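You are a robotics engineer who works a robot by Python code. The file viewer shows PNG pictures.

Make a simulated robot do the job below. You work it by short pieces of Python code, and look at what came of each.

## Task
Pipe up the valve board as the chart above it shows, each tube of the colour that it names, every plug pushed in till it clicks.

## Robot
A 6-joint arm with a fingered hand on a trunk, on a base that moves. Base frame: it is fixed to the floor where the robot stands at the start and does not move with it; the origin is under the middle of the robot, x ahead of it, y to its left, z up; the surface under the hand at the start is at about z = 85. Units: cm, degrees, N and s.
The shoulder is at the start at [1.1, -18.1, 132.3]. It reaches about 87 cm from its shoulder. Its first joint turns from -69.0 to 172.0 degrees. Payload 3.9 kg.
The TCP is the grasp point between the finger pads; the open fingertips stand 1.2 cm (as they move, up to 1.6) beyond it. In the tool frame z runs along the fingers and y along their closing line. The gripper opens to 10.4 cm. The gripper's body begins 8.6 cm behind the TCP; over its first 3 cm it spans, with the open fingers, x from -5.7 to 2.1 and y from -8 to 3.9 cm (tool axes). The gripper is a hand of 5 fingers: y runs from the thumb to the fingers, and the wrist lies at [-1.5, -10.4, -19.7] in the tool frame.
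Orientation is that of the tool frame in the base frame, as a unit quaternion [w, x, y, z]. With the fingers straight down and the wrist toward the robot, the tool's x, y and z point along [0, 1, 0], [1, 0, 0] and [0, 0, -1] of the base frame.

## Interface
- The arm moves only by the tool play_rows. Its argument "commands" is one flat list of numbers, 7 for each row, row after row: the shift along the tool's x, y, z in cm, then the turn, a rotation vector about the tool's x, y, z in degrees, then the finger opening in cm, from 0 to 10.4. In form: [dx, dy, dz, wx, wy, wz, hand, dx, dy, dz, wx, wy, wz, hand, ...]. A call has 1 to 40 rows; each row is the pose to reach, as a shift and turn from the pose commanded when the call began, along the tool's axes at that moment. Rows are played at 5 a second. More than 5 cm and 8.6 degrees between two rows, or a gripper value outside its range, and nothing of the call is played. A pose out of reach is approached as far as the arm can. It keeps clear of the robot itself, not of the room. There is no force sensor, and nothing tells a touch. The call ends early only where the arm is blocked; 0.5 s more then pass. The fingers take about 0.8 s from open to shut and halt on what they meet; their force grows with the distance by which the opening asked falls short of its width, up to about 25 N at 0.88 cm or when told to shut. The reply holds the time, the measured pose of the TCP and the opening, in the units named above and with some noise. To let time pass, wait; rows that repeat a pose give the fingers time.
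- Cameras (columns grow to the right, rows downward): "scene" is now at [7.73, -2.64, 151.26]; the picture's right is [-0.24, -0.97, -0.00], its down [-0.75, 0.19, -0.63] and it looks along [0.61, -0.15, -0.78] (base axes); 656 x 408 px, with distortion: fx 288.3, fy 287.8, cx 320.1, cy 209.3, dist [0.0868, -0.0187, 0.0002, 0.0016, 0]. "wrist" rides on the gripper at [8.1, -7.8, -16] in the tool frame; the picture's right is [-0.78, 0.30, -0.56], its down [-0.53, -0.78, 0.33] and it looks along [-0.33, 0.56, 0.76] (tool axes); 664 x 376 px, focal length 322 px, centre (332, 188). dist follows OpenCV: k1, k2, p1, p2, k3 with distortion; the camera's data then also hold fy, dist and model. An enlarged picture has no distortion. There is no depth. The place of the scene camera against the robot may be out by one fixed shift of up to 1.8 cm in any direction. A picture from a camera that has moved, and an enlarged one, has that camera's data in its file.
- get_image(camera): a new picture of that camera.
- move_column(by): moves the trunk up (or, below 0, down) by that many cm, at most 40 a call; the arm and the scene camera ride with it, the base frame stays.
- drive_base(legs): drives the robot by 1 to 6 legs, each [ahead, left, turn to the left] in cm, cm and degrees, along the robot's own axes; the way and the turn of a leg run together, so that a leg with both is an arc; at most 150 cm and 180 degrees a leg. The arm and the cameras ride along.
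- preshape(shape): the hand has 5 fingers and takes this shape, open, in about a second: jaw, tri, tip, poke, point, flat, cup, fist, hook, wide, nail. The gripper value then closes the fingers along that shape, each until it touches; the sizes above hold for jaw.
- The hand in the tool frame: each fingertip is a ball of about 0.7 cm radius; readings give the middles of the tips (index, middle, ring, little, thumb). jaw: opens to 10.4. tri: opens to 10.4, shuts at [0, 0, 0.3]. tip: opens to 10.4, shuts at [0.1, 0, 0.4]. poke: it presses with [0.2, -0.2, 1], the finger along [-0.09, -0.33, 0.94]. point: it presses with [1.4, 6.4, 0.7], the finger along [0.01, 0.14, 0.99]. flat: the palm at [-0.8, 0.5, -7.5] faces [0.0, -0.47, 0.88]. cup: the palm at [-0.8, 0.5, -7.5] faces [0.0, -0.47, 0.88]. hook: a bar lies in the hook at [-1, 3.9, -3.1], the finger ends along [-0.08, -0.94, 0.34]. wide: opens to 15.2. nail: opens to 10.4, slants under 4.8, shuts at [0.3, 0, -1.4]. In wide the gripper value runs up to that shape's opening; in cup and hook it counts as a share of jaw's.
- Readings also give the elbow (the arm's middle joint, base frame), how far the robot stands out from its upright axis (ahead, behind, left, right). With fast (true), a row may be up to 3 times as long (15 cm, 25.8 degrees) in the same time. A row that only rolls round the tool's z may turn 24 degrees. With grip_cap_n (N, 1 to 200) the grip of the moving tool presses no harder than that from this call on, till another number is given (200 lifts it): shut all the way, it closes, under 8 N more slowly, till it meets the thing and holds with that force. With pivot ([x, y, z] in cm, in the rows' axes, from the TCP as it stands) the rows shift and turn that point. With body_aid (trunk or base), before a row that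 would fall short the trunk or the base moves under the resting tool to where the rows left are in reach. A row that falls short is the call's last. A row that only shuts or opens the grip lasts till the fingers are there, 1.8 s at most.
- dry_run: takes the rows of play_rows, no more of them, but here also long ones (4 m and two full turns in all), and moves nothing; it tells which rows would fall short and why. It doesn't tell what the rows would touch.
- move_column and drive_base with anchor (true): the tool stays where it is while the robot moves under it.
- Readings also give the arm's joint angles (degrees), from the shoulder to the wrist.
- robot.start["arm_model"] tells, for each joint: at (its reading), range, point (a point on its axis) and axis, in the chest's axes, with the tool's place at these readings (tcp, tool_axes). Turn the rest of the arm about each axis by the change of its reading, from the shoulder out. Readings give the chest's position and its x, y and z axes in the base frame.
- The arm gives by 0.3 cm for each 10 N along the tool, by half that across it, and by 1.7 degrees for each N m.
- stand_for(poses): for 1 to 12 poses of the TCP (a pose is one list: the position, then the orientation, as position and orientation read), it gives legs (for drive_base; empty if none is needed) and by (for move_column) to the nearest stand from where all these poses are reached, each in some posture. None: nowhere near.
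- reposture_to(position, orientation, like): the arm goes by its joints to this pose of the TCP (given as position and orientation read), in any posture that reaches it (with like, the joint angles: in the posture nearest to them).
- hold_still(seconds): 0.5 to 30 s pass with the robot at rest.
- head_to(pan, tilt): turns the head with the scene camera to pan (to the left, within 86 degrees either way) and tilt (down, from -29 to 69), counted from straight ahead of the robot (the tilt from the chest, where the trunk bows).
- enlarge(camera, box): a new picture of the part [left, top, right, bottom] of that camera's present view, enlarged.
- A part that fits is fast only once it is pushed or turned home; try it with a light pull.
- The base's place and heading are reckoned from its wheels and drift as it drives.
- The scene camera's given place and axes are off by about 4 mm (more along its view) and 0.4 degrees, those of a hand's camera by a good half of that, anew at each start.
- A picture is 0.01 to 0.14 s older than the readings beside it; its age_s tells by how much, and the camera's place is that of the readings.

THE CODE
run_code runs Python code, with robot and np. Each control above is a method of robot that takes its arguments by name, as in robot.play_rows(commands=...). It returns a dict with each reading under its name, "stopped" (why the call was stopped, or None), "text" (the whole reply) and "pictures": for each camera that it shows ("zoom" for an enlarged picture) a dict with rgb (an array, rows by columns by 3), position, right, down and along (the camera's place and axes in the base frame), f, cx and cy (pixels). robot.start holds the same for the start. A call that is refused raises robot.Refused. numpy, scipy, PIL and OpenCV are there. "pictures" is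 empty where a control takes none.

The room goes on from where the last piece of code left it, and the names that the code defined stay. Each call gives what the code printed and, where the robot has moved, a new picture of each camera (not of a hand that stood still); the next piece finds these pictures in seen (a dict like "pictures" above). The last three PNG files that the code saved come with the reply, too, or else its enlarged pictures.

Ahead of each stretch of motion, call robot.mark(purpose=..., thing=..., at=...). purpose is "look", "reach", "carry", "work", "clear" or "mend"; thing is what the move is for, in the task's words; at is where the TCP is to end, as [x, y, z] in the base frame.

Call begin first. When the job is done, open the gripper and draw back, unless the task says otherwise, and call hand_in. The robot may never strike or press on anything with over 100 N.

Request:
begin()

```text
The code runs in /workdir/runs/start0.
clock: 0.0
position: [35.28, -26.4, 124.89]
orientation: [0.0, 0.706, 0.708, 0.001]
grip_width: 10.37
shape: jaw
fingertips: [[0.56, 5.87, 0.28], [-1.1, 5.94, 0.36], [-2.77, 5.85, 0.03], [-4.33, 5.7, -1.88], [-0.04, -5.96, 0.25]]
joint angles: [9.6, 126.5, 0.0, 126.8, -78.5, 46.6, -138.6]
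elbow: [0.74, -44.59, 152.5]
trunk travel left (down, up): [-42.5, 3.2]
robot x, y, heading: [0.12, 0.1, 0.2]
stands out: [42.8, 28.4, 28.4, 53.3]
chest position: [-2.88, -0.33, 132.22]
chest axes: [[1.0, 0.0, -0.0033], [0.0, 1.0, 0.0033], [0.0033, -0.0033, 1.0]]
head pan, tilt: [-13.9, 50.7]
at 0 s; pictures: scene, wrist
```

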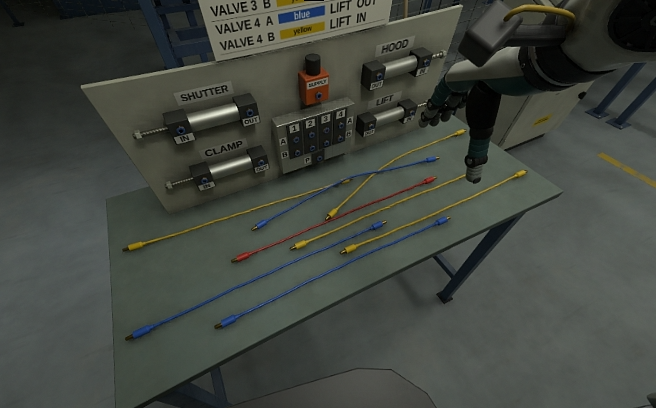

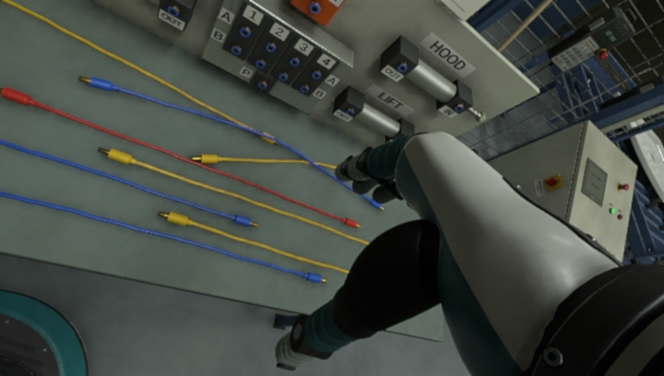

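```python
import json
s=robot.start
for k,v in s.items():
    if k!='pictures': print(k, v)
for c,p in s['pictures'].items():
    print(c,{k:v for k,v in p.items() if k!='rgb'})
r=robot.enlarge(camera='scene',box=[190,0,410,110])
r=robot.enlarge(camera='scene',box=[250,80,390,180])
print(r['pictures'].keys(), r['pictures']['zoom']['rgb'].shape)
print({k:v for k,v in r['pictures']['zoom'].items() if k!='rgb'})
```

```text
stopped None
text clock: 0.0
position: [35.28, -26.4, 124.89]
orientation: [0.0, 0.706, 0.708, 0.001]
grip_width: 10.37
shape: jaw
fingertips: [[0.56, 5.87, 0.28], [-1.1, 5.94, 0.36], [-2.77, 5.85, 0.03], [-4.33, 5.7, -1.88], [-0.04, -5.96, 0.25]]
joint angles: [9.6, 126.5, 0.0, 126.8, -78.5, 46.6, -138.6]
elbow: [0.74, -44.59, 152.5]
trunk travel left (down, up): [-42.5, 3.2]
robot x, y, heading: [0.12, 0.1, 0.2]
stands out: [42.8, 28.4, 28.4, 53.3]
chest position: [-2.88, -0.33, 132.22]
chest axes: [[1.0, 0.0, -0.0033], [0.0, 1.0, 0.0033], [0.0033, -0.0033, 1.0]]
head pan, tilt: [-13.9, 50.7]
clock 0.0
position [35.28, -26.4, 124.89]
orientation [0.0, 0.706, 0.708, 0.001]
grip_width 10.37
shape jaw
fingertips [[0.56, 5.87, 0.28], [-1.1, 5.94, 0.36], [-2.77, 5.85, 0.03], [-4.33, 5.7, -1.88], [-0.04, -5.96, 0.25]]
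joint angles [9.6, 126.5, 0.0, 126.8, -78.5, 46.6, -138.6]
elbow [0.74, -44.59, 152.5]
trunk travel left (down, up) [-42.5, 3.2]
robot x, y, heading [0.12, 0.1, 0.2]
stands out [42.8, 28.4, 28.4, 53.3]
chest position [-2.88, -0.33, 132.22]
chest axes [[1.0, 0.0, -0.0033], [0.0, 1.0, 0.0033], [0.0033, -0.0033, 1.0]]
head pan, tilt [-13.9, 50.7]
arm_model {'at': [9.57, 126.47, 0.0, 126.76, -78.52, 46.64, -138.65], 'range': [[-66.0, 170.0], [-23.0, 147.0], [0.0, 0.0], [2.0, 144.0], [-164.0, 164.0], [-115.0, 115.0], [-172.0, 172.0]], 'point': [[4.02, -10.72, 0.14], [4.02, -17.69, 0.17], [3.04, -25.65, 6.01], [3.7, -44.23, 20.15], [13.46, -41.49, 19.73], [27.7, -26.97, 12.72], [31.03, -26.98, 8.34]], 'axis': [[0.0, -1.0, 0.0033], [-0.9861, -0.0005, -0.166], [0.0, 0.0, 0.0], [-0.1335, 0.5971, 0.791], [0.8491, 0.4805, -0.2194], [-0.5274, 0.7483, -0.4023], [0.6041, -0.0027, -0.7969]], 'slides': [False, False, False, False, False, False, False], 'tcp': [38.2, -25.54, -6.98], 'tool_axes': [[-0.0012, 1.0, -0.0043], [1.0, 0.0013, 0.0029], [0.0029, -0.0043, -1.0]]}
scene {'position': array([  7.73,  -2.64, 151.26]), 'right': array([-0.2409, -0.9705, -0.0024]), 'down': array([-0.7532,  0.1886, -0.6301]), 'along': array([ 0.612 , -0.15  , -0.7765]), 'f': 288.3, 'cx': 320.1, 'cy': 209.3, 'fy': 287.8, 'dist': array([ 0.0868, -0.0187,  0.0002,  0.0016,  0.    ]), 'model': 'radial', 'age_s': 0.028}
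wrist {'position': array([ 27.5 , -18.31, 140.93]), 'right': array([ 0.2965, -0.7776,  0.5545]), 'down': array([-0.7761, -0.5345, -0.3345]), 'along': array([ 0.5565, -0.3312, -0.762 ]), 'f': 321.9, 'cx': 332.0, 'cy': 188.0, 'age_s': 0.03}
dict_keys(['zoom']) (412, 656, 3)
{'position': array([  7.73,  -2.64, 151.26]), 'right': array([-0.2409, -0.9705, -0.0024]), 'down': array([-0.7532,  0.1886, -0.6301]), 'along': array([ 0.612 , -0.15  , -0.7765]), 'f': 1207.8, 'cx': 328.5, 'cy': 533.9, 'age_s': 0.028}
at 0 s; pictures: 002_zoom.png, 003_zoom.png
```

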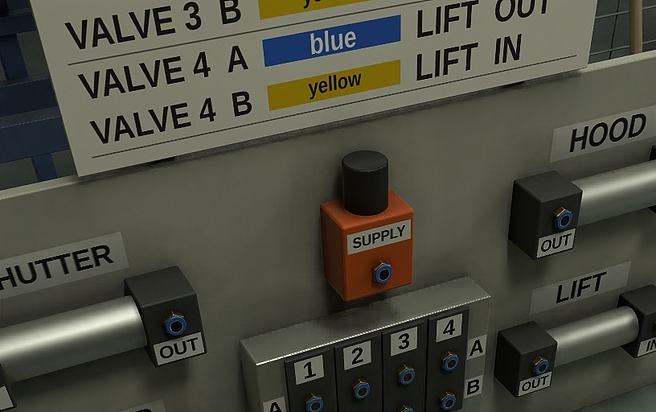

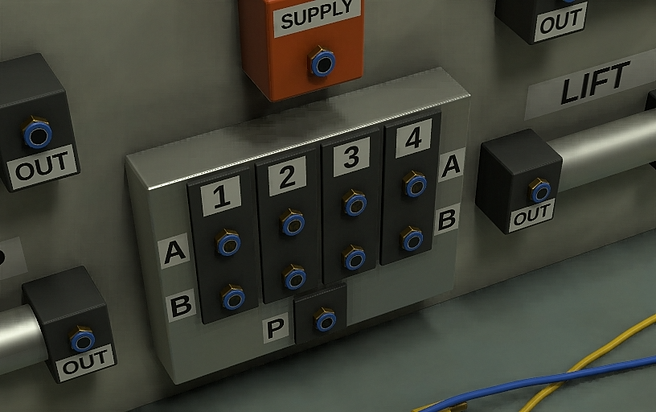

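```python
from PIL import Image
import cv2, pickle
from scipy.spatial.transform import Rotation as Rot
P={}
def zoom(name,cam,box,save=True):
    r=robot.enlarge(camera=cam,box=box); p=r['pictures']['zoom']; P[name]=p
    if save: Image.fromarray(p['rgb']).save(name+'.png')
    return p
P['s0']=robot.start['pictures']['scene']; P['w0']=robot.start['pictures']['wrist']
zoom('s0_manif','scene',[260,95,370,165],False)
zoom('s0_left','scene',[150,90,290,200],False)
zoom('s0_right','scene',[340,35,460,140],False)
zoom('s0_sup','scene',[270,50,360,110],False)
zoom('s0_t1','scene',[105,180,330,350],False)
zoom('s0_t2','scene',[280,115,540,270],False)
zoom('w0_manif','wrist',[200,0,360,110],False)
zoom('w0_right','wrist',[320,20,500,150],False)
zoom('w0_left','wrist',[130,0,250,70],False)
robot.mark(purpose='look',thing='chart',at=[35.3,-26.4,124.9])
r=robot.head_to(pan=-8,tilt=22)
print(r['text'])
p=zoom('chart','scene',[150,0,430,200])
```

```text
clock: 1.3
position: [35.26, -26.4, 124.86]
orientation: [-0.001, 0.706, 0.708, 0.002]
grip_width: 10.37
shape: jaw
fingertips: [[0.56, 5.87, 0.28], [-1.1, 5.94, 0.36], [-2.77, 5.85, 0.03], [-4.33, 5.7, -1.88], [-0.04, -5.96, 0.25]]
joint angles: [9.6, 126.3, 0.0, 126.8, -78.7, 46.8, -138.6]
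elbow: [0.63, -45.11, 151.96]
trunk travel left (down, up): [-42.5, 3.2]
robot x, y, heading: [0.12, 0.1, 0.2]
stands out: [42.8, 28.4, 28.4, 53.4]
chest position: [-2.88, -0.33, 132.22]
chest axes: [[1.0, 0.0, -0.0033], [0.0, 1.0, 0.0034], [0.0033, -0.0034, 1.0]]
head pan, tilt: [-8.0, 22.1]
at 1 s; pictures: scene, wrist, chart.png
```

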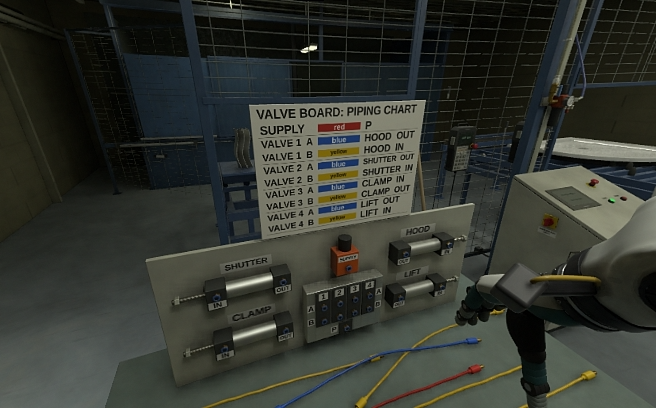

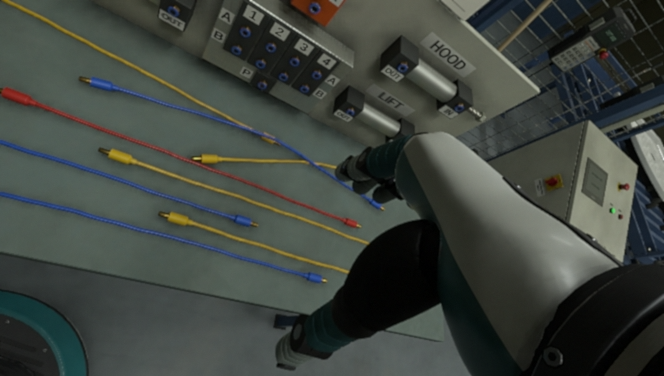

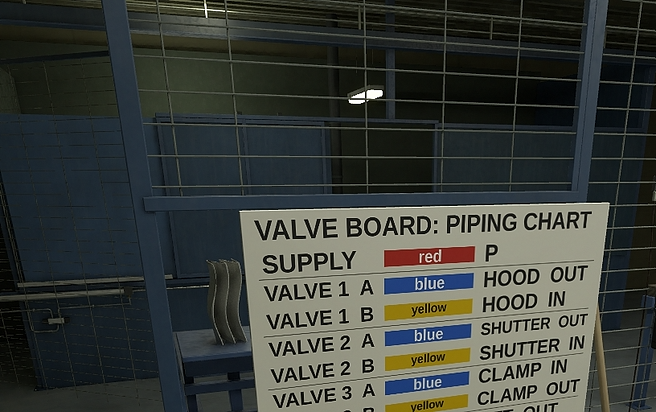

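```python
P['s1']=seen['scene']
zoom('s1_manif','scene',[290,268,400,338],False)
zoom('s1_left','scene',[190,260,310,370],False)
zoom('s1_right','scene',[375,225,475,310],False)
zoom('chart','scene',[235,95,445,240])
def show(*names):
    for n in names: Image.fromarray(P[n]['rgb']).save(n+'.png')
show('s0_t1','s0_t2')
```

```text
at 1 s; pictures: chart.png, s0_t1.png, s0_t2.png
```

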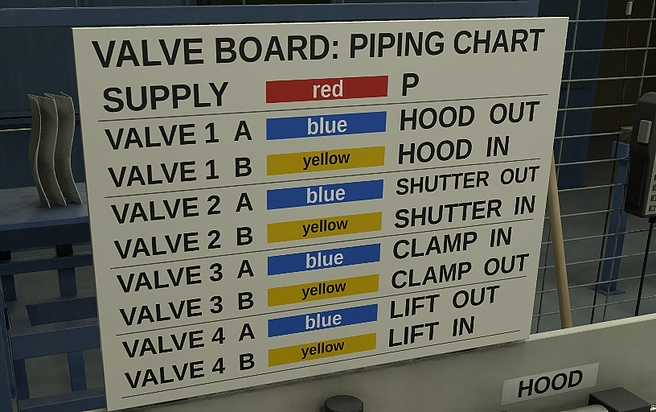

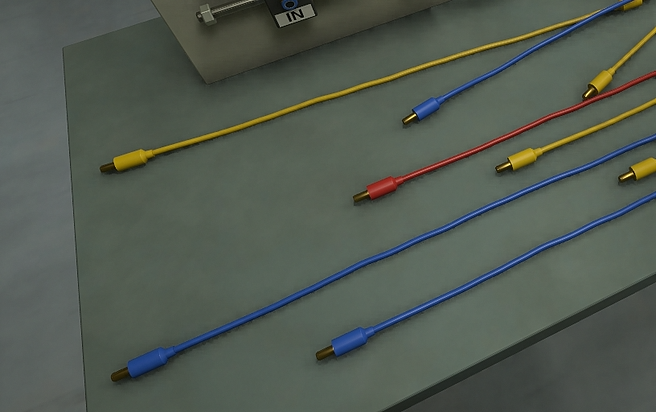

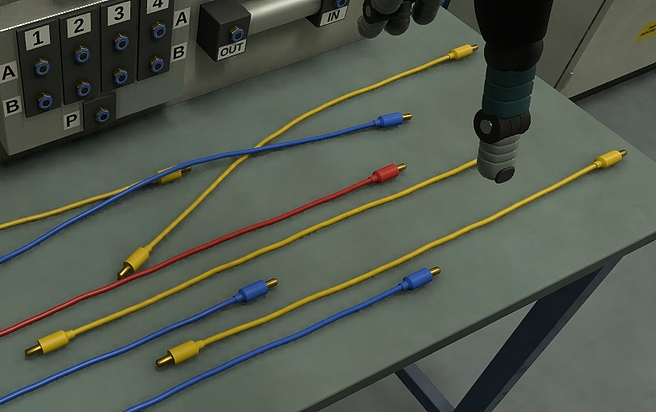

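```python
def ray(p,u,v):
    fx=p['f']; fy=p.get('fy',fx)
    if p.get('dist') is not None and np.any(p['dist']):
        K=np.array([[fx,0,p['cx']],[0,fy,p['cy']],[0,0,1]])
        x,y=cv2.undistortPoints(np.array([[[u,v]]],float),K,np.array(p['dist'],float))[0,0]
    else: x=(u-p['cx'])/fx; y=(v-p['cy'])/fy
    d=x*np.array(p['right'])+y*np.array(p['down'])+np.array(p['along'])
    return np.array(p['position'],float), d/np.linalg.norm(d)
def onz(p,u,v,z):
    o,d=ray(p,u,v); return o+d*(z-o[2])/d[2]
def onplane(p,u,v,q,n):
    o,d=ray(p,u,v); return o+d*np.dot(q-o,n)/np.dot(d,n)
def proj(p,X):
    X=np.array(X,float)-p['position']; c=np.array([X@p['right'],X@p['down'],X@p['along']])
    x,y=c[0]/c[2],c[1]/c[2]
    if p.get('dist') is not None:
        k1,k2,p1,p2,k3=p['dist']; r2=x*x+y*y; s=1+k1*r2+k2*r2*r2+k3*r2**3
        x,y=x*s+2*p1*x*y+p2*(r2+2*x*x), y*s+p1*(r2+2*y*y)+2*p2*x*y
    return np.array([p['cx']+p['f']*x,p['cy']+p.get('fy',p['f'])*y])
def tri(obs):
    A=np.zeros((3,3));b=np.zeros(3);rs=[]
    for p,u,v in obs:
        o,d=ray(p,u,v); M=np.eye(3)-np.outer(d,d); A+=M;b+=M@o; rs.append((o,d))
    X=np.linalg.solve(A,b)
    return X,[float(np.linalg.norm(np.cross(X-o,d))) for o,d in rs]
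np.set_printoptions(precision=2,suppress=True,linewidth=150)
s0=P['s0']
for n,a,b in [('Y1',(124,250),(352,179)),('Y2',(326,219),(466,130)),('Y3',(290,248),(470,177)),('Y4',(341,252),(527,171)),('B1',(251,230),(439,157)),('B2',(125,338),(387,222)),('B3',(215,326),(451,217)),('R',(231,261),(437,178))]:
    A=onz(s0,*a,85.5);B=onz(s0,*b,85.5);print(n,A,B,np.linalg.norm(A-B))
for c in [(108,203),(565,192),(115,408),(167,213),(490,140)]: print(c,onz(s0,*c,85))
Image.fromarray(s0['rgb']).resize((1640,1020),Image.LANCZOS).save('a.png')
Image.fromarray(P['w0']['rgb']).resize((1660,940),Image.LANCZOS).save('b.png')
zoom('tmp','scene',[380,240,656,408])
```

```text
Y1 [58.72 36.71 85.5 ] [ 69.23 -28.27  85.5 ] 65.81961895672399
Y2 [ 55.68 -16.12  85.5 ] [ 82.89 -75.95  85.5 ] 65.72576377239862
Y3 [48.68 -4.44 85.5 ] [ 60.85 -64.19  85.5 ] 60.97705053005043
Y4 [ 44.25 -17.17  85.5 ] [ 58.87 -82.11  85.5 ] 66.56597622679297
B1 [57.03  4.98 85.5 ] [ 71.91 -59.68  85.5 ] 66.35136441020288
B2 [35.79 32.66 85.5 ] [ 50.5  -32.52  85.5 ] 66.820516407862
B3 [33.33 14.76 85.5 ] [ 47.88 -50.47  85.5 ] 66.83307596082226
R [48.6  10.75 85.5 ] [ 62.99 -54.27  85.5 ] 66.5984344153537
(108, 203) [77.27 43.95 85.  ]
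(565, 192) [ 48.86 -86.9   85.  ]
(115, 408) [23.58 32.33 85.  ]
(167, 213) [69.32 27.63 85.  ]
(490, 140) [ 76.05 -81.17  85.  ]
at 1 s; pictures: a.png, b.png, tmp.png
```

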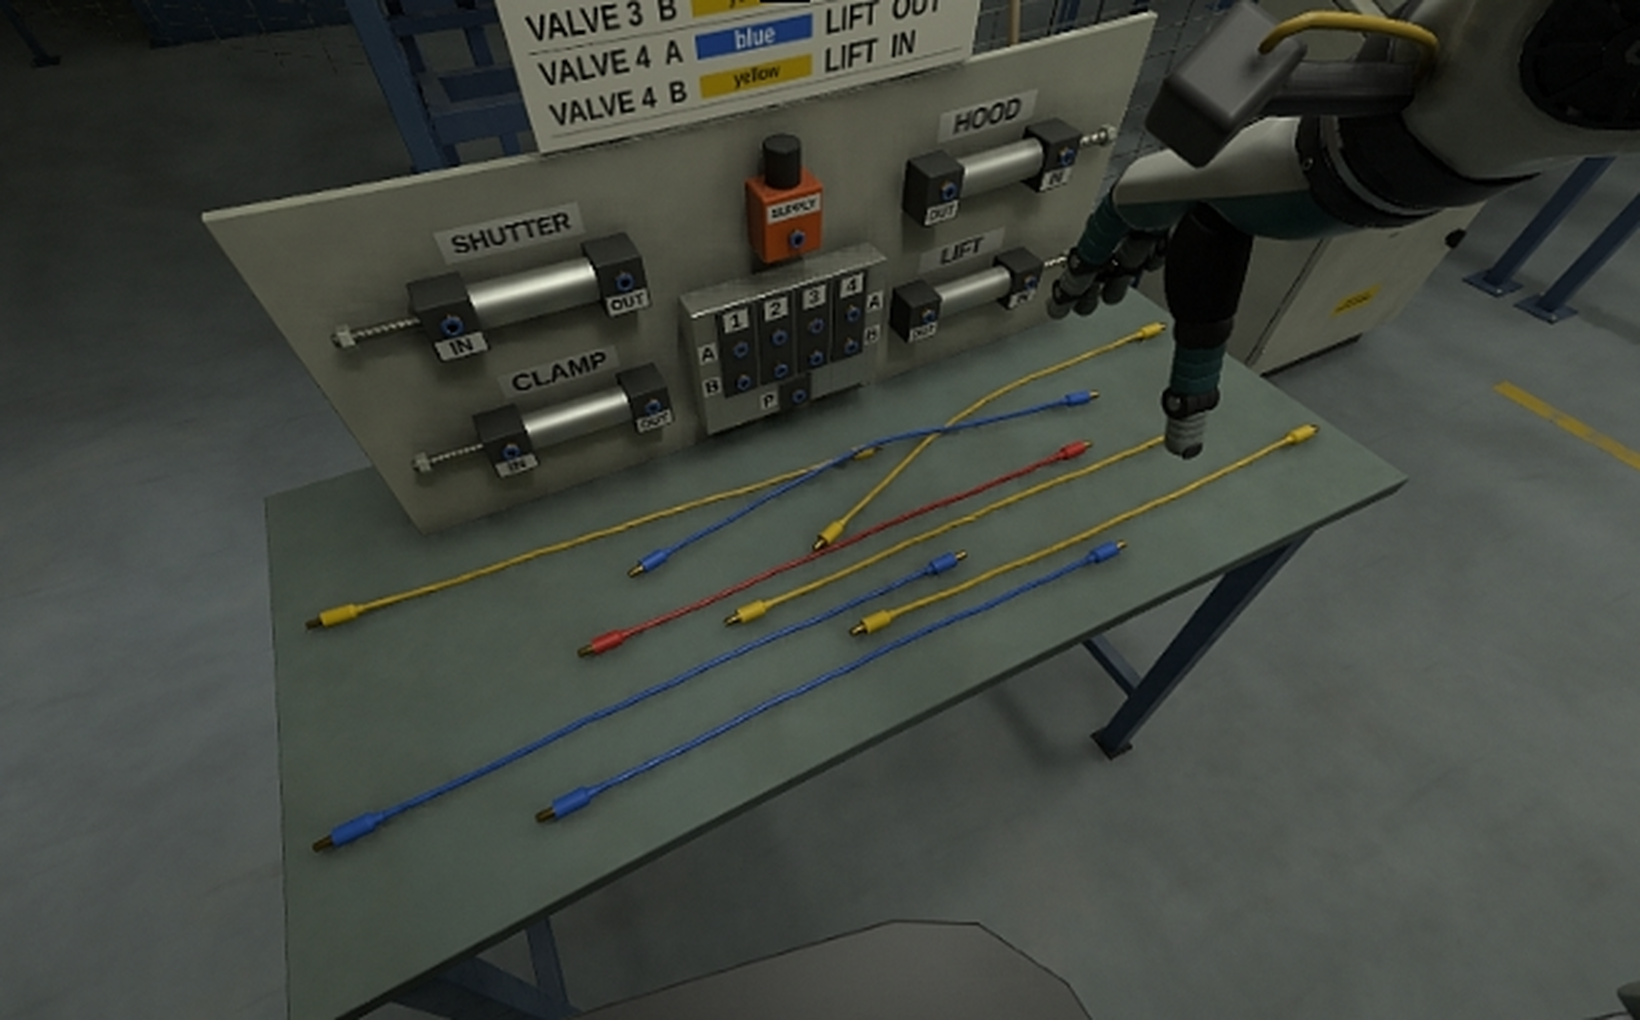

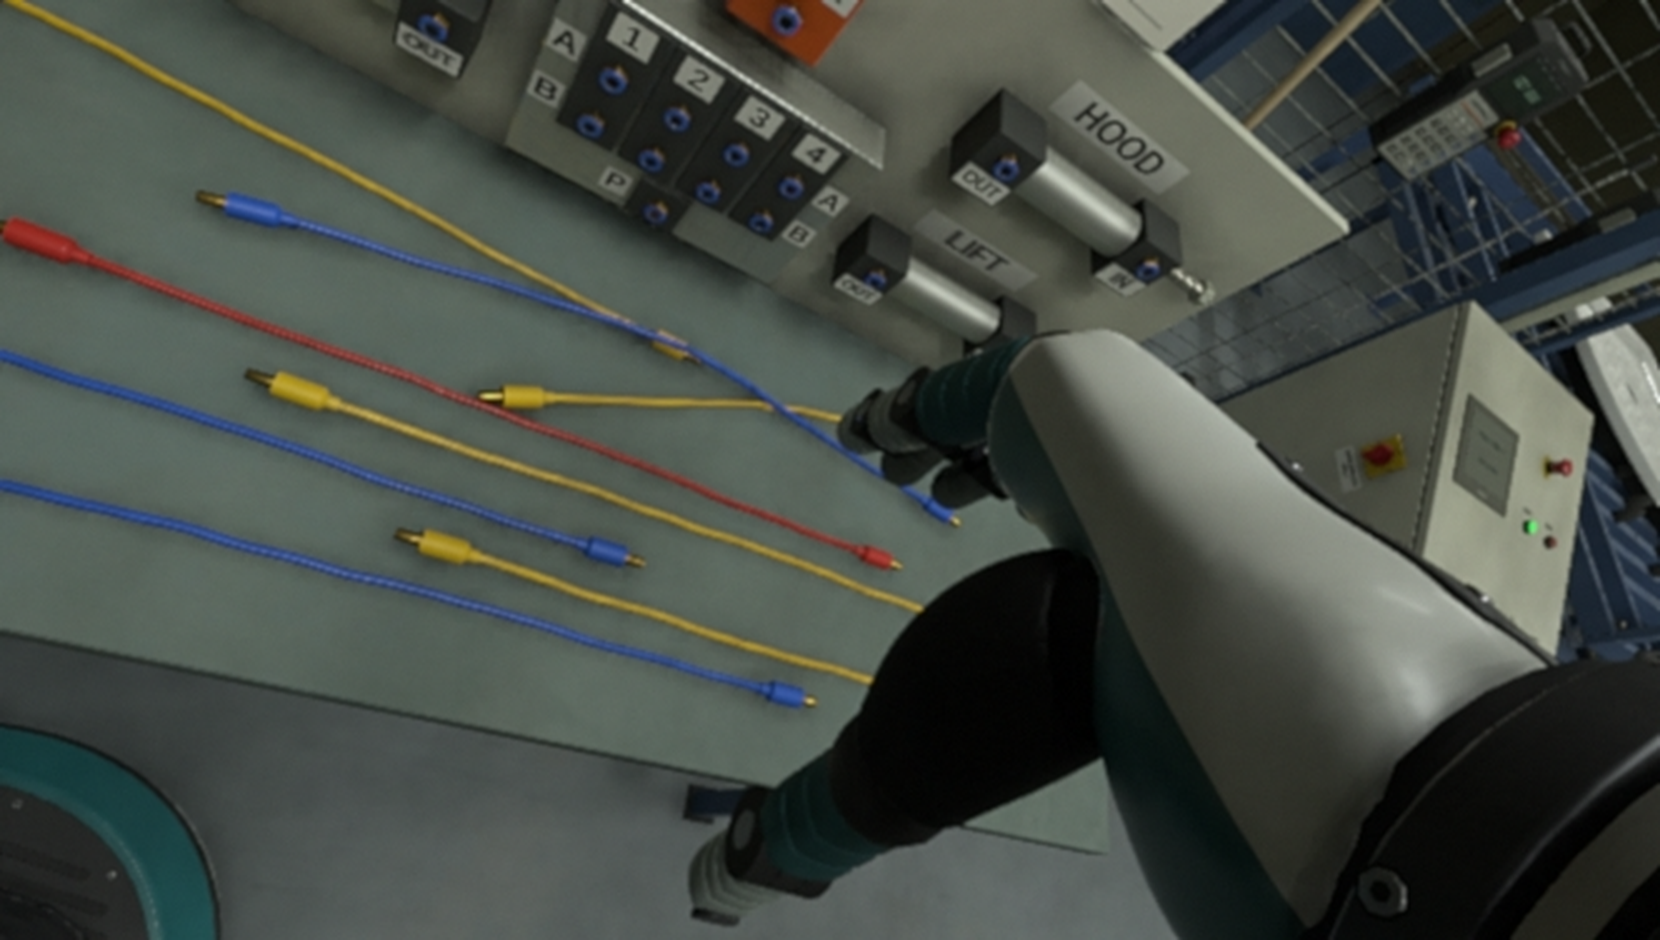

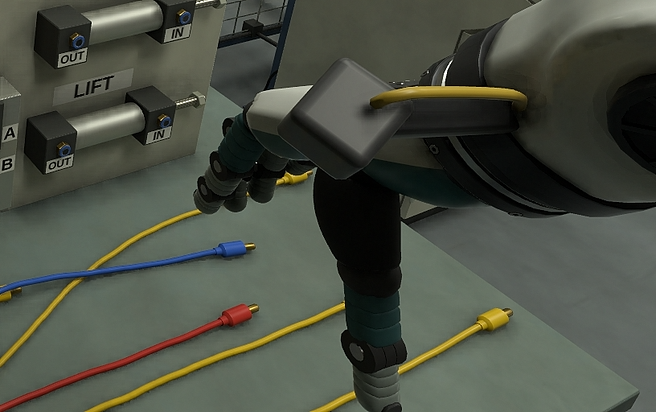

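```python
robot.mark(purpose='look',thing='fourth blue tube',at=[35.3,-26.4,124.9])
r=robot.head_to(pan=30,tilt=58)
P['s2']=robot.get_image(camera='scene')['pictures']['scene']
Image.fromarray(P['s2']['rgb']).resize((1640,1020),Image.LANCZOS).save('a.png')
```

```text
at 3 s; pictures: scene, wrist, a.png
```

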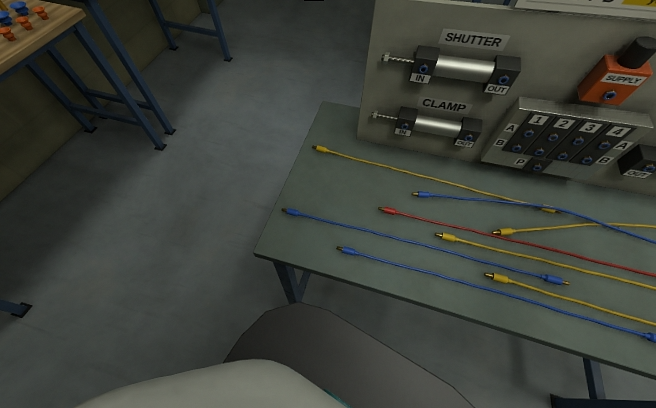

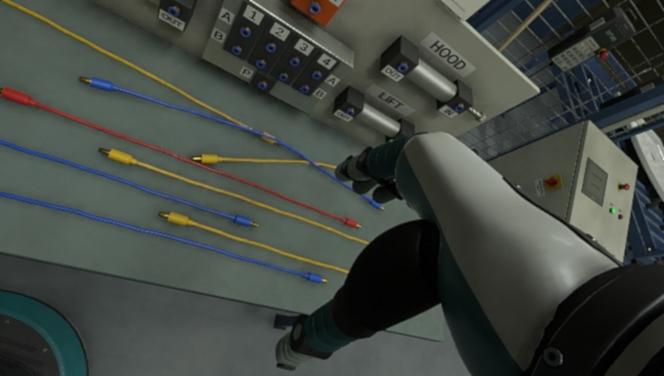

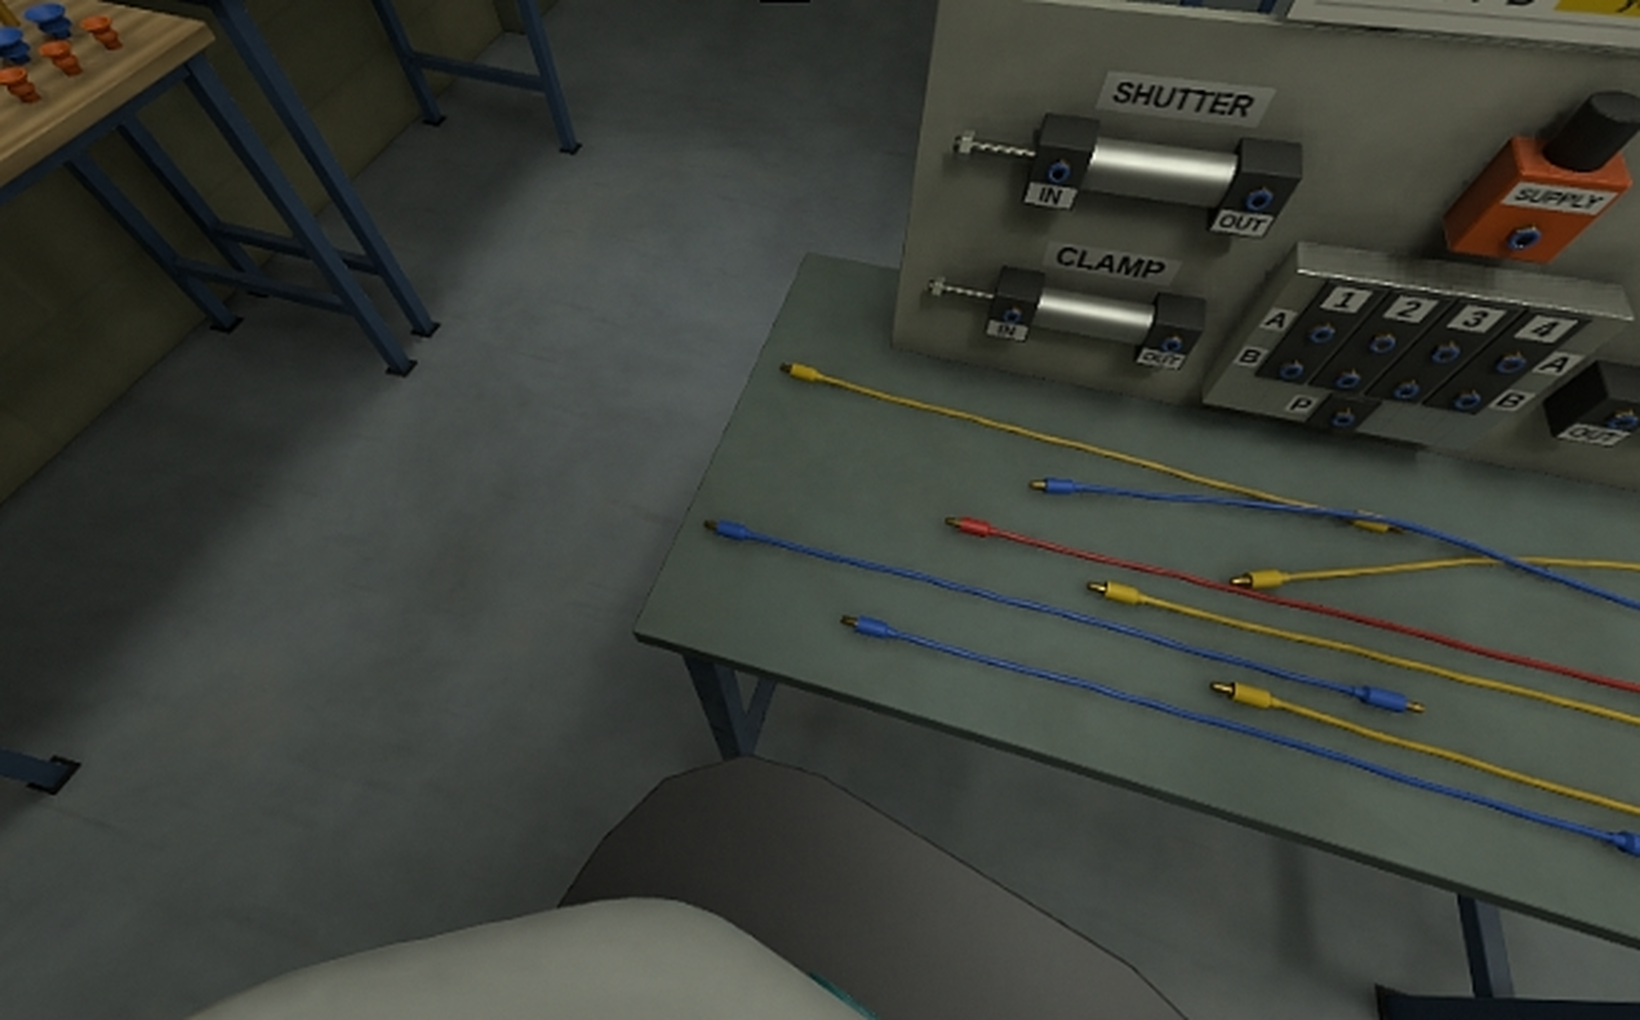

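```python
zoom('s2_left','scene',[390,40,530,160],False)
zoom('s2_manif','scene',[500,85,640,185],False)
robot.mark(purpose='look',thing='fourth blue tube',at=[35.3,-26.4,124.9])
r=robot.head_to(pan=-45,tilt=55)
P['s3']=robot.get_image(camera='scene')['pictures']['scene']
Image.fromarray(P['s3']['rgb']).resize((1640,1020),Image.LANCZOS).save('a.png')
```

```text
at 5 s; pictures: scene, wrist, a.png
```

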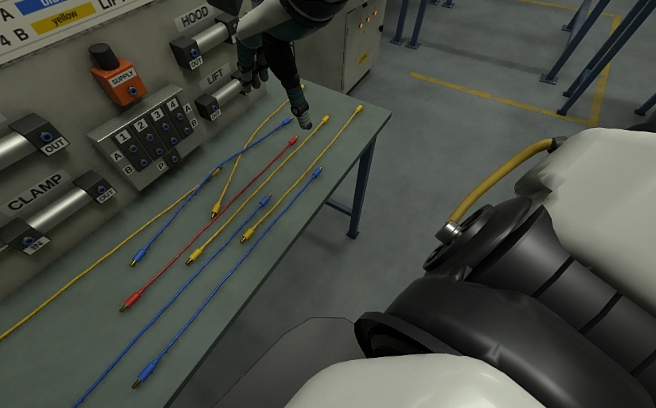

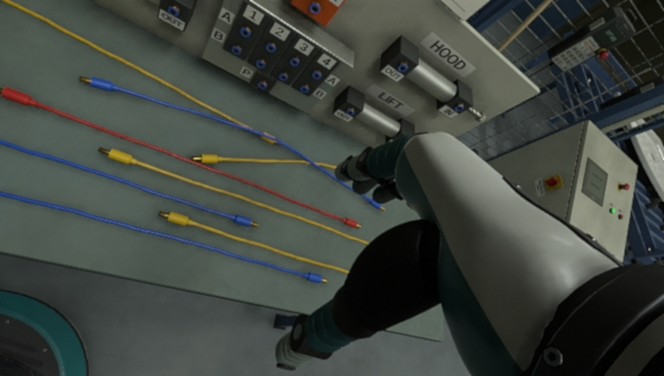

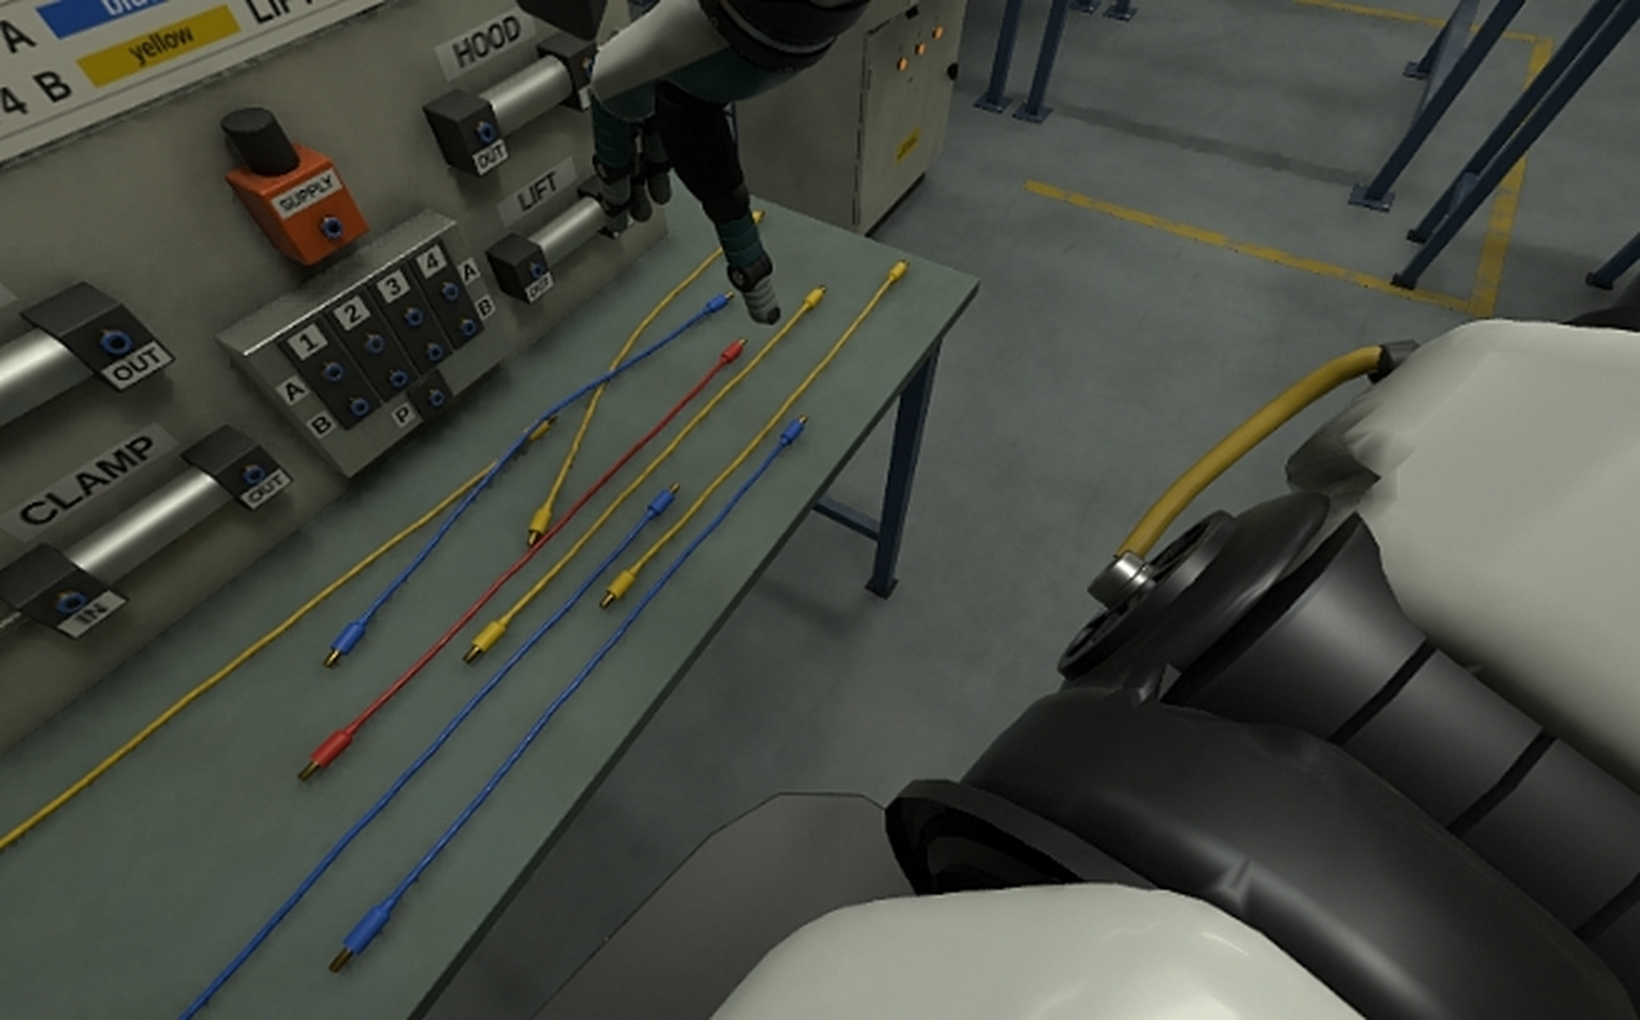

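```python
def bright(p,name,g=0.55,sc=2.5,box=None):
    a=p['rgb'] if isinstance(p,dict) else p
    if box: a=a[box[1]:box[3],box[0]:box[2]]
    b=(255*(a/255.)**g).clip(0,255).astype(np.uint8)
    Image.fromarray(b).resize((int(b.shape[1]*sc),int(b.shape[0]*sc)),Image.LANCZOS).save(name+'.png')
bright(P['s1'],'a')
p=zoom('tmp','scene',[160,150,400,408],False); bright(p,'b',sc=1.5)
p=zoom('tmp','scene',[220,30,420,160],False); bright(p,'c',sc=1.5)
zoom('s3_manif','scene',[100,80,215,190],False);
```

```text
at 5 s; pictures: a.png, b.png, c.png
```

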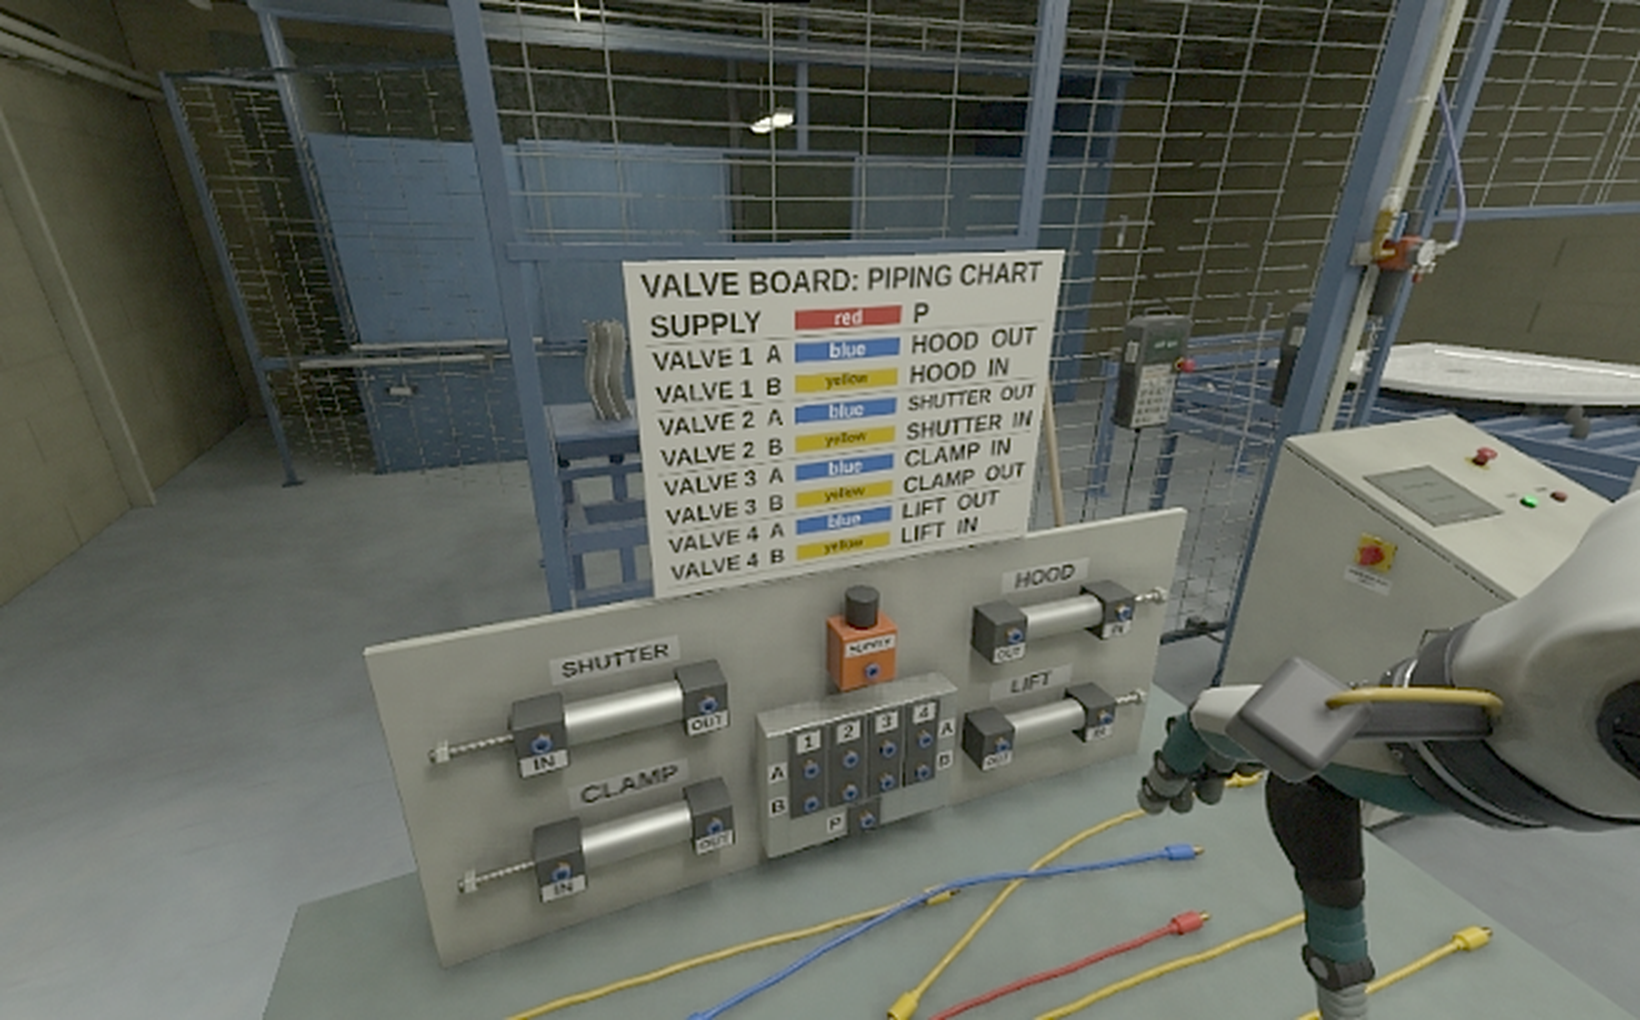

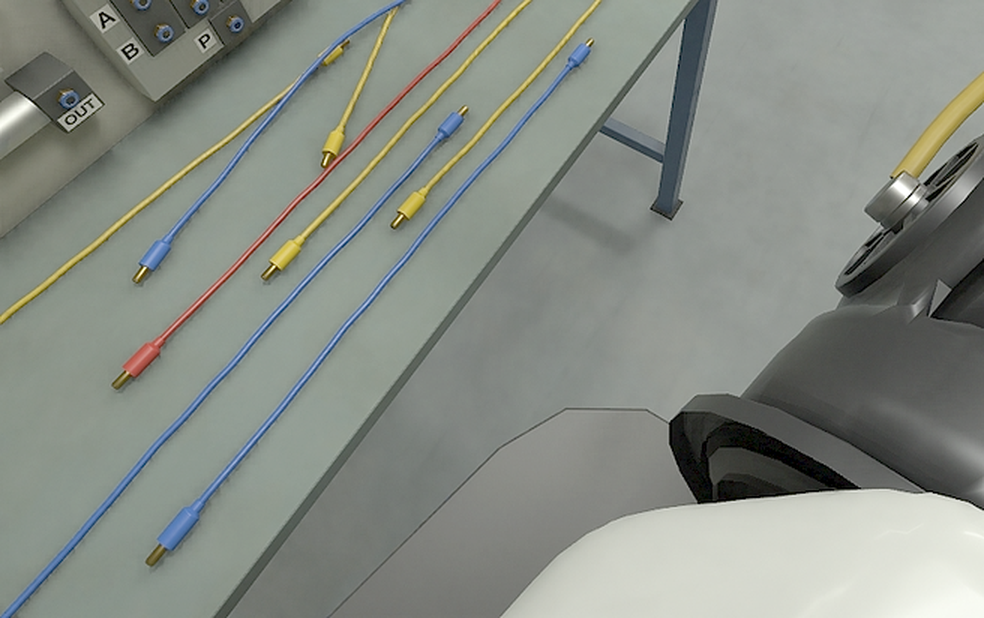

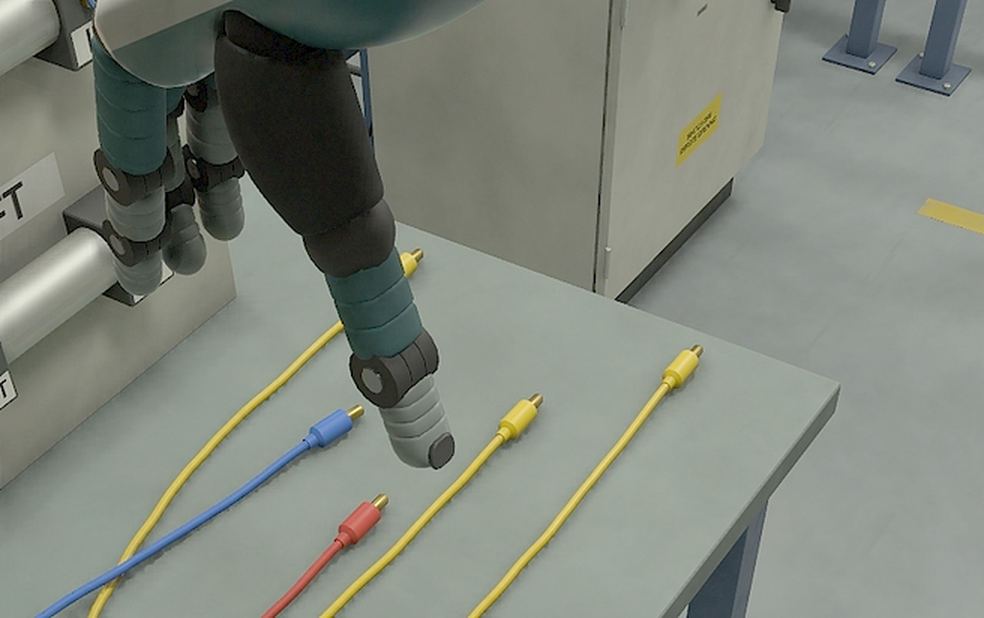

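```python
from scipy import ndimage as ndi
def blue_rings(p,minA=25):
    a=p['rgb'].astype(float)
    m=(a[...,2]>1.35*a[...,0]+8)&(a[...,2]>1.1*a[...,1])&(a[...,2]>45)
    m=ndi.binary_closing(m,iterations=2)
    lab,n=ndi.label(m); out=[]
    for i in range(1,n+1):
        mm=lab==i
        if mm.sum()<minA: continue
        ys,xs=np.nonzero(mm)
        if np.ptp(xs)>70 or np.ptp(ys)>70: continue
        hull=cv2.convexHull(np.c_[xs,ys].astype(np.int32))
        mk=np.zeros(m.shape,np.uint8); cv2.fillConvexPoly(mk,hull,1)
        ys2,xs2=np.nonzero(mk)
        out.append((round(xs2.mean(),1),round(ys2.mean(),1),int(np.ptp(xs)+1),int(np.ptp(ys)+1)))
    return out
for n in ['s0_manif','s0_left','s0_right','s0_sup','w0_manif','w0_right','w0_left','s1_manif','s1_left','s1_right','s2_left','s2_manif','s3_manif']:
    print(n,P[n]['rgb'].shape,round(P[n]['f']),blue_rings(P[n]))
show('s0_manif','w0_manif','s2_manif')
```

```text
s0_manif (412, 656, 3) 1722 [(np.float64(349.4), np.float64(10.7), 32, 21), (np.float64(483.3), np.float64(179.6), 30, 30), (np.float64(651.3), np.float64(192.1), 5, 20), (np.float64(397.2), np.float64(206.5), 30, 30), (np.float64(308.3), np.float64(234.4), 30, 30), (np.float64(478.9), np.float64(257.3), 27, 28), (np.float64(216.5), np.float64(263.3), 32, 30), (np.float64(396.3), np.float64(284.3), 28, 28), (np.float64(311.0), np.float64(312.3), 30, 28), (np.float64(223.1), np.float64(341.1), 31, 28), (np.float64(354.7), np.float64(372.8), 28, 27), (np.float64(13.8), np.float64(396.6), 23, 23)]
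s0_left (412, 656, 3) 1091 [(np.float64(435.7), np.float64(85.2), 26, 24), (np.float64(182.5), np.float64(154.2), 30, 24), (np.float64(608.6), np.float64(184.7), 20, 19), (np.float64(613.0), np.float64(233.9), 19, 17), (np.float64(476.5), np.float64(271.7), 22, 18), (np.float64(265.4), np.float64(340.2), 24, 18), (np.float64(646.8), np.float64(405.9), 18, 10)]
s0_right (412, 656, 3) 1163 [(np.float64(430.8), np.float64(111.2), 19, 24), (np.float64(248.4), np.float64(161.1), 20, 24), (np.float64(9.8), np.float64(232.0), 18, 24), (np.float64(379.0), np.float64(304.1), 17, 19), (np.float64(98.4), np.float64(350.3), 20, 20), (np.float64(218.4), np.float64(356.2), 18, 19), (np.float64(40.3), np.float64(368.4), 20, 20), (np.float64(95.6), np.float64(402.1), 20, 16)]
s0_sup (412, 656, 3) 2060 [(np.float64(354.8), np.float64(312.1), 39, 43)]
w0_manif (376, 664, 3) 1100 [(np.float64(449.0), np.float64(28.6), 36, 34), (np.float64(211.6), np.float64(111.3), 35, 31), (np.float64(299.2), np.float64(164.1), 33, 29), (np.float64(180.6), np.float64(173.2), 33, 28), (np.float64(380.1), np.float64(212.7), 32, 26), (np.float64(264.1), np.float64(220.5), 31, 26), (np.float64(455.5), np.float64(258.1), 31, 25), (np.float64(341.8), np.float64(264.4), 30, 24), (np.float64(269.3), np.float64(292.8), 29, 22), (np.float64(414.3), np.float64(305.6), 29, 22), (np.float64(11.2), np.float64(371.0), 26, 7)]
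w0_right (376, 664, 3) 931 [(np.float64(513.5), np.float64(8.4), 17, 14), (np.float64(546.4), np.float64(17.2), 60, 36), (np.float64(5.2), np.float64(123.9), 9, 21), (np.float64(309.4), np.float64(139.6), 28, 22), (np.float64(654.5), np.float64(142.8), 17, 19), (np.float64(60.3), np.float64(160.7), 26, 21), (np.float64(25.5), np.float64(200.9), 25, 19), (np.float64(473.6), np.float64(256.5), 27, 18), (np.float64(157.7), np.float64(268.4), 23, 16)]
w0_left (376, 664, 3) 1729 [(np.float64(239.4), np.float64(62.6), 58, 54), (np.float64(626.5), np.float64(174.8), 53, 48), (np.float64(577.9), np.float64(271.9), 50, 43)]
s1_manif (412, 656, 3) 1730 [(np.float64(351.8), np.float64(10.2), 31, 20), (np.float64(477.7), np.float64(167.5), 29, 28), (np.float64(650.1), np.float64(183.7), 8, 23), (np.float64(390.5), np.float64(191.1), 30, 29), (np.float64(299.9), np.float64(215.3), 31, 30), (np.float64(205.8), np.float64(240.5), 33, 30), (np.float64(472.1), np.float64(243.3), 29, 28), (np.float64(386.6), np.float64(267.7), 30, 29), (np.float64(297.7), np.float64(293.0), 31, 29), (np.float64(205.6), np.float64(319.3), 32, 30), (np.float64(339.4), np.float64(357.3), 30, 28)]
s1_left (412, 656, 3) 1106 [(np.float64(451.9), np.float64(87.5), 25, 22), (np.float64(201.1), np.float64(144.1), 29, 23), (np.float64(608.7), np.float64(185.7), 21, 19), (np.float64(608.6), np.float64(235.9), 20, 19), (np.float64(463.5), np.float64(270.1), 22, 20), (np.float64(234.1), np.float64(335.2), 26, 20)]
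s1_right (412, 656, 3) 1409 [(np.float64(448.9), np.float64(98.7), 21, 24), (np.float64(242.3), np.float64(145.6), 24, 24), (np.float64(411.3), np.float64(301.6), 20, 21), (np.float64(68.4), np.float64(346.1), 24, 23), (np.float64(216.3), np.float64(356.6), 22, 22), (np.float64(5.0), np.float64(363.0), 8, 21), (np.float64(65.1), np.float64(403.8), 23, 13)]
s2_left (412, 656, 3) 1013 [(np.float64(206.8), np.float64(98.4), 28, 25), (np.float64(471.4), np.float64(142.6), 32, 26), (np.float64(147.6), np.float64(291.2), 22, 19), (np.float64(556.7), np.float64(323.9), 29, 19), (np.float64(362.6), np.float64(334.1), 26, 17), (np.float64(633.2), np.float64(338.6), 30, 20), (np.float64(518.6), np.float64(372.5), 27, 18), (np.float64(590.4), np.float64(387.0), 28, 17), (np.float64(651.7), np.float64(403.3), 4, 11)]
s2_manif (412, 656, 3) 1226 [(np.float64(476.4), np.float64(56.1), 46, 29), (np.float64(177.9), np.float64(200.1), 35, 23), (np.float64(270.3), np.float64(218.0), 37, 23), (np.float64(365.3), np.float64(236.0), 38, 23), (np.float64(461.9), np.float64(254.7), 41, 24), (np.float64(131.9), np.float64(259.0), 33, 21), (np.float64(218.8), np.float64(276.3), 34, 21), (np.float64(307.8), np.float64(294.1), 35, 21), (np.float64(398.4), np.float64(312.3), 38, 21), (np.float64(212.2), np.float64(339.3), 33, 19), (np.float64(625.4), np.float64(348.5), 42, 22)]
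s3_manif (412, 656, 3) 1101 [(np.float64(241.1), np.float64(48.0), 27, 27), (np.float64(534.2), np.float64(103.2), 17, 20), (np.float64(407.3), np.float64(137.2), 20, 22), (np.float64(354.3), np.float64(175.2), 22, 23), (np.float64(432.2), np.float64(189.5), 19, 21), (np.float64(298.0), np.float64(215.7), 23, 23), (np.float64(382.6), np.float64(227.1), 20, 22), (np.float64(238.0), np.float64(258.9), 25, 23), (np.float64(329.8), np.float64(267.3), 22, 22), (np.float64(384.6), np.float64(295.5), 20, 20), (np.float64(274.0), np.float64(309.5), 23, 22), (np.float64(126.2), np.float64(405.3), 27, 10)]
at 5 s; pictures: s0_manif.png, w0_manif.png, s2_manif.png
```

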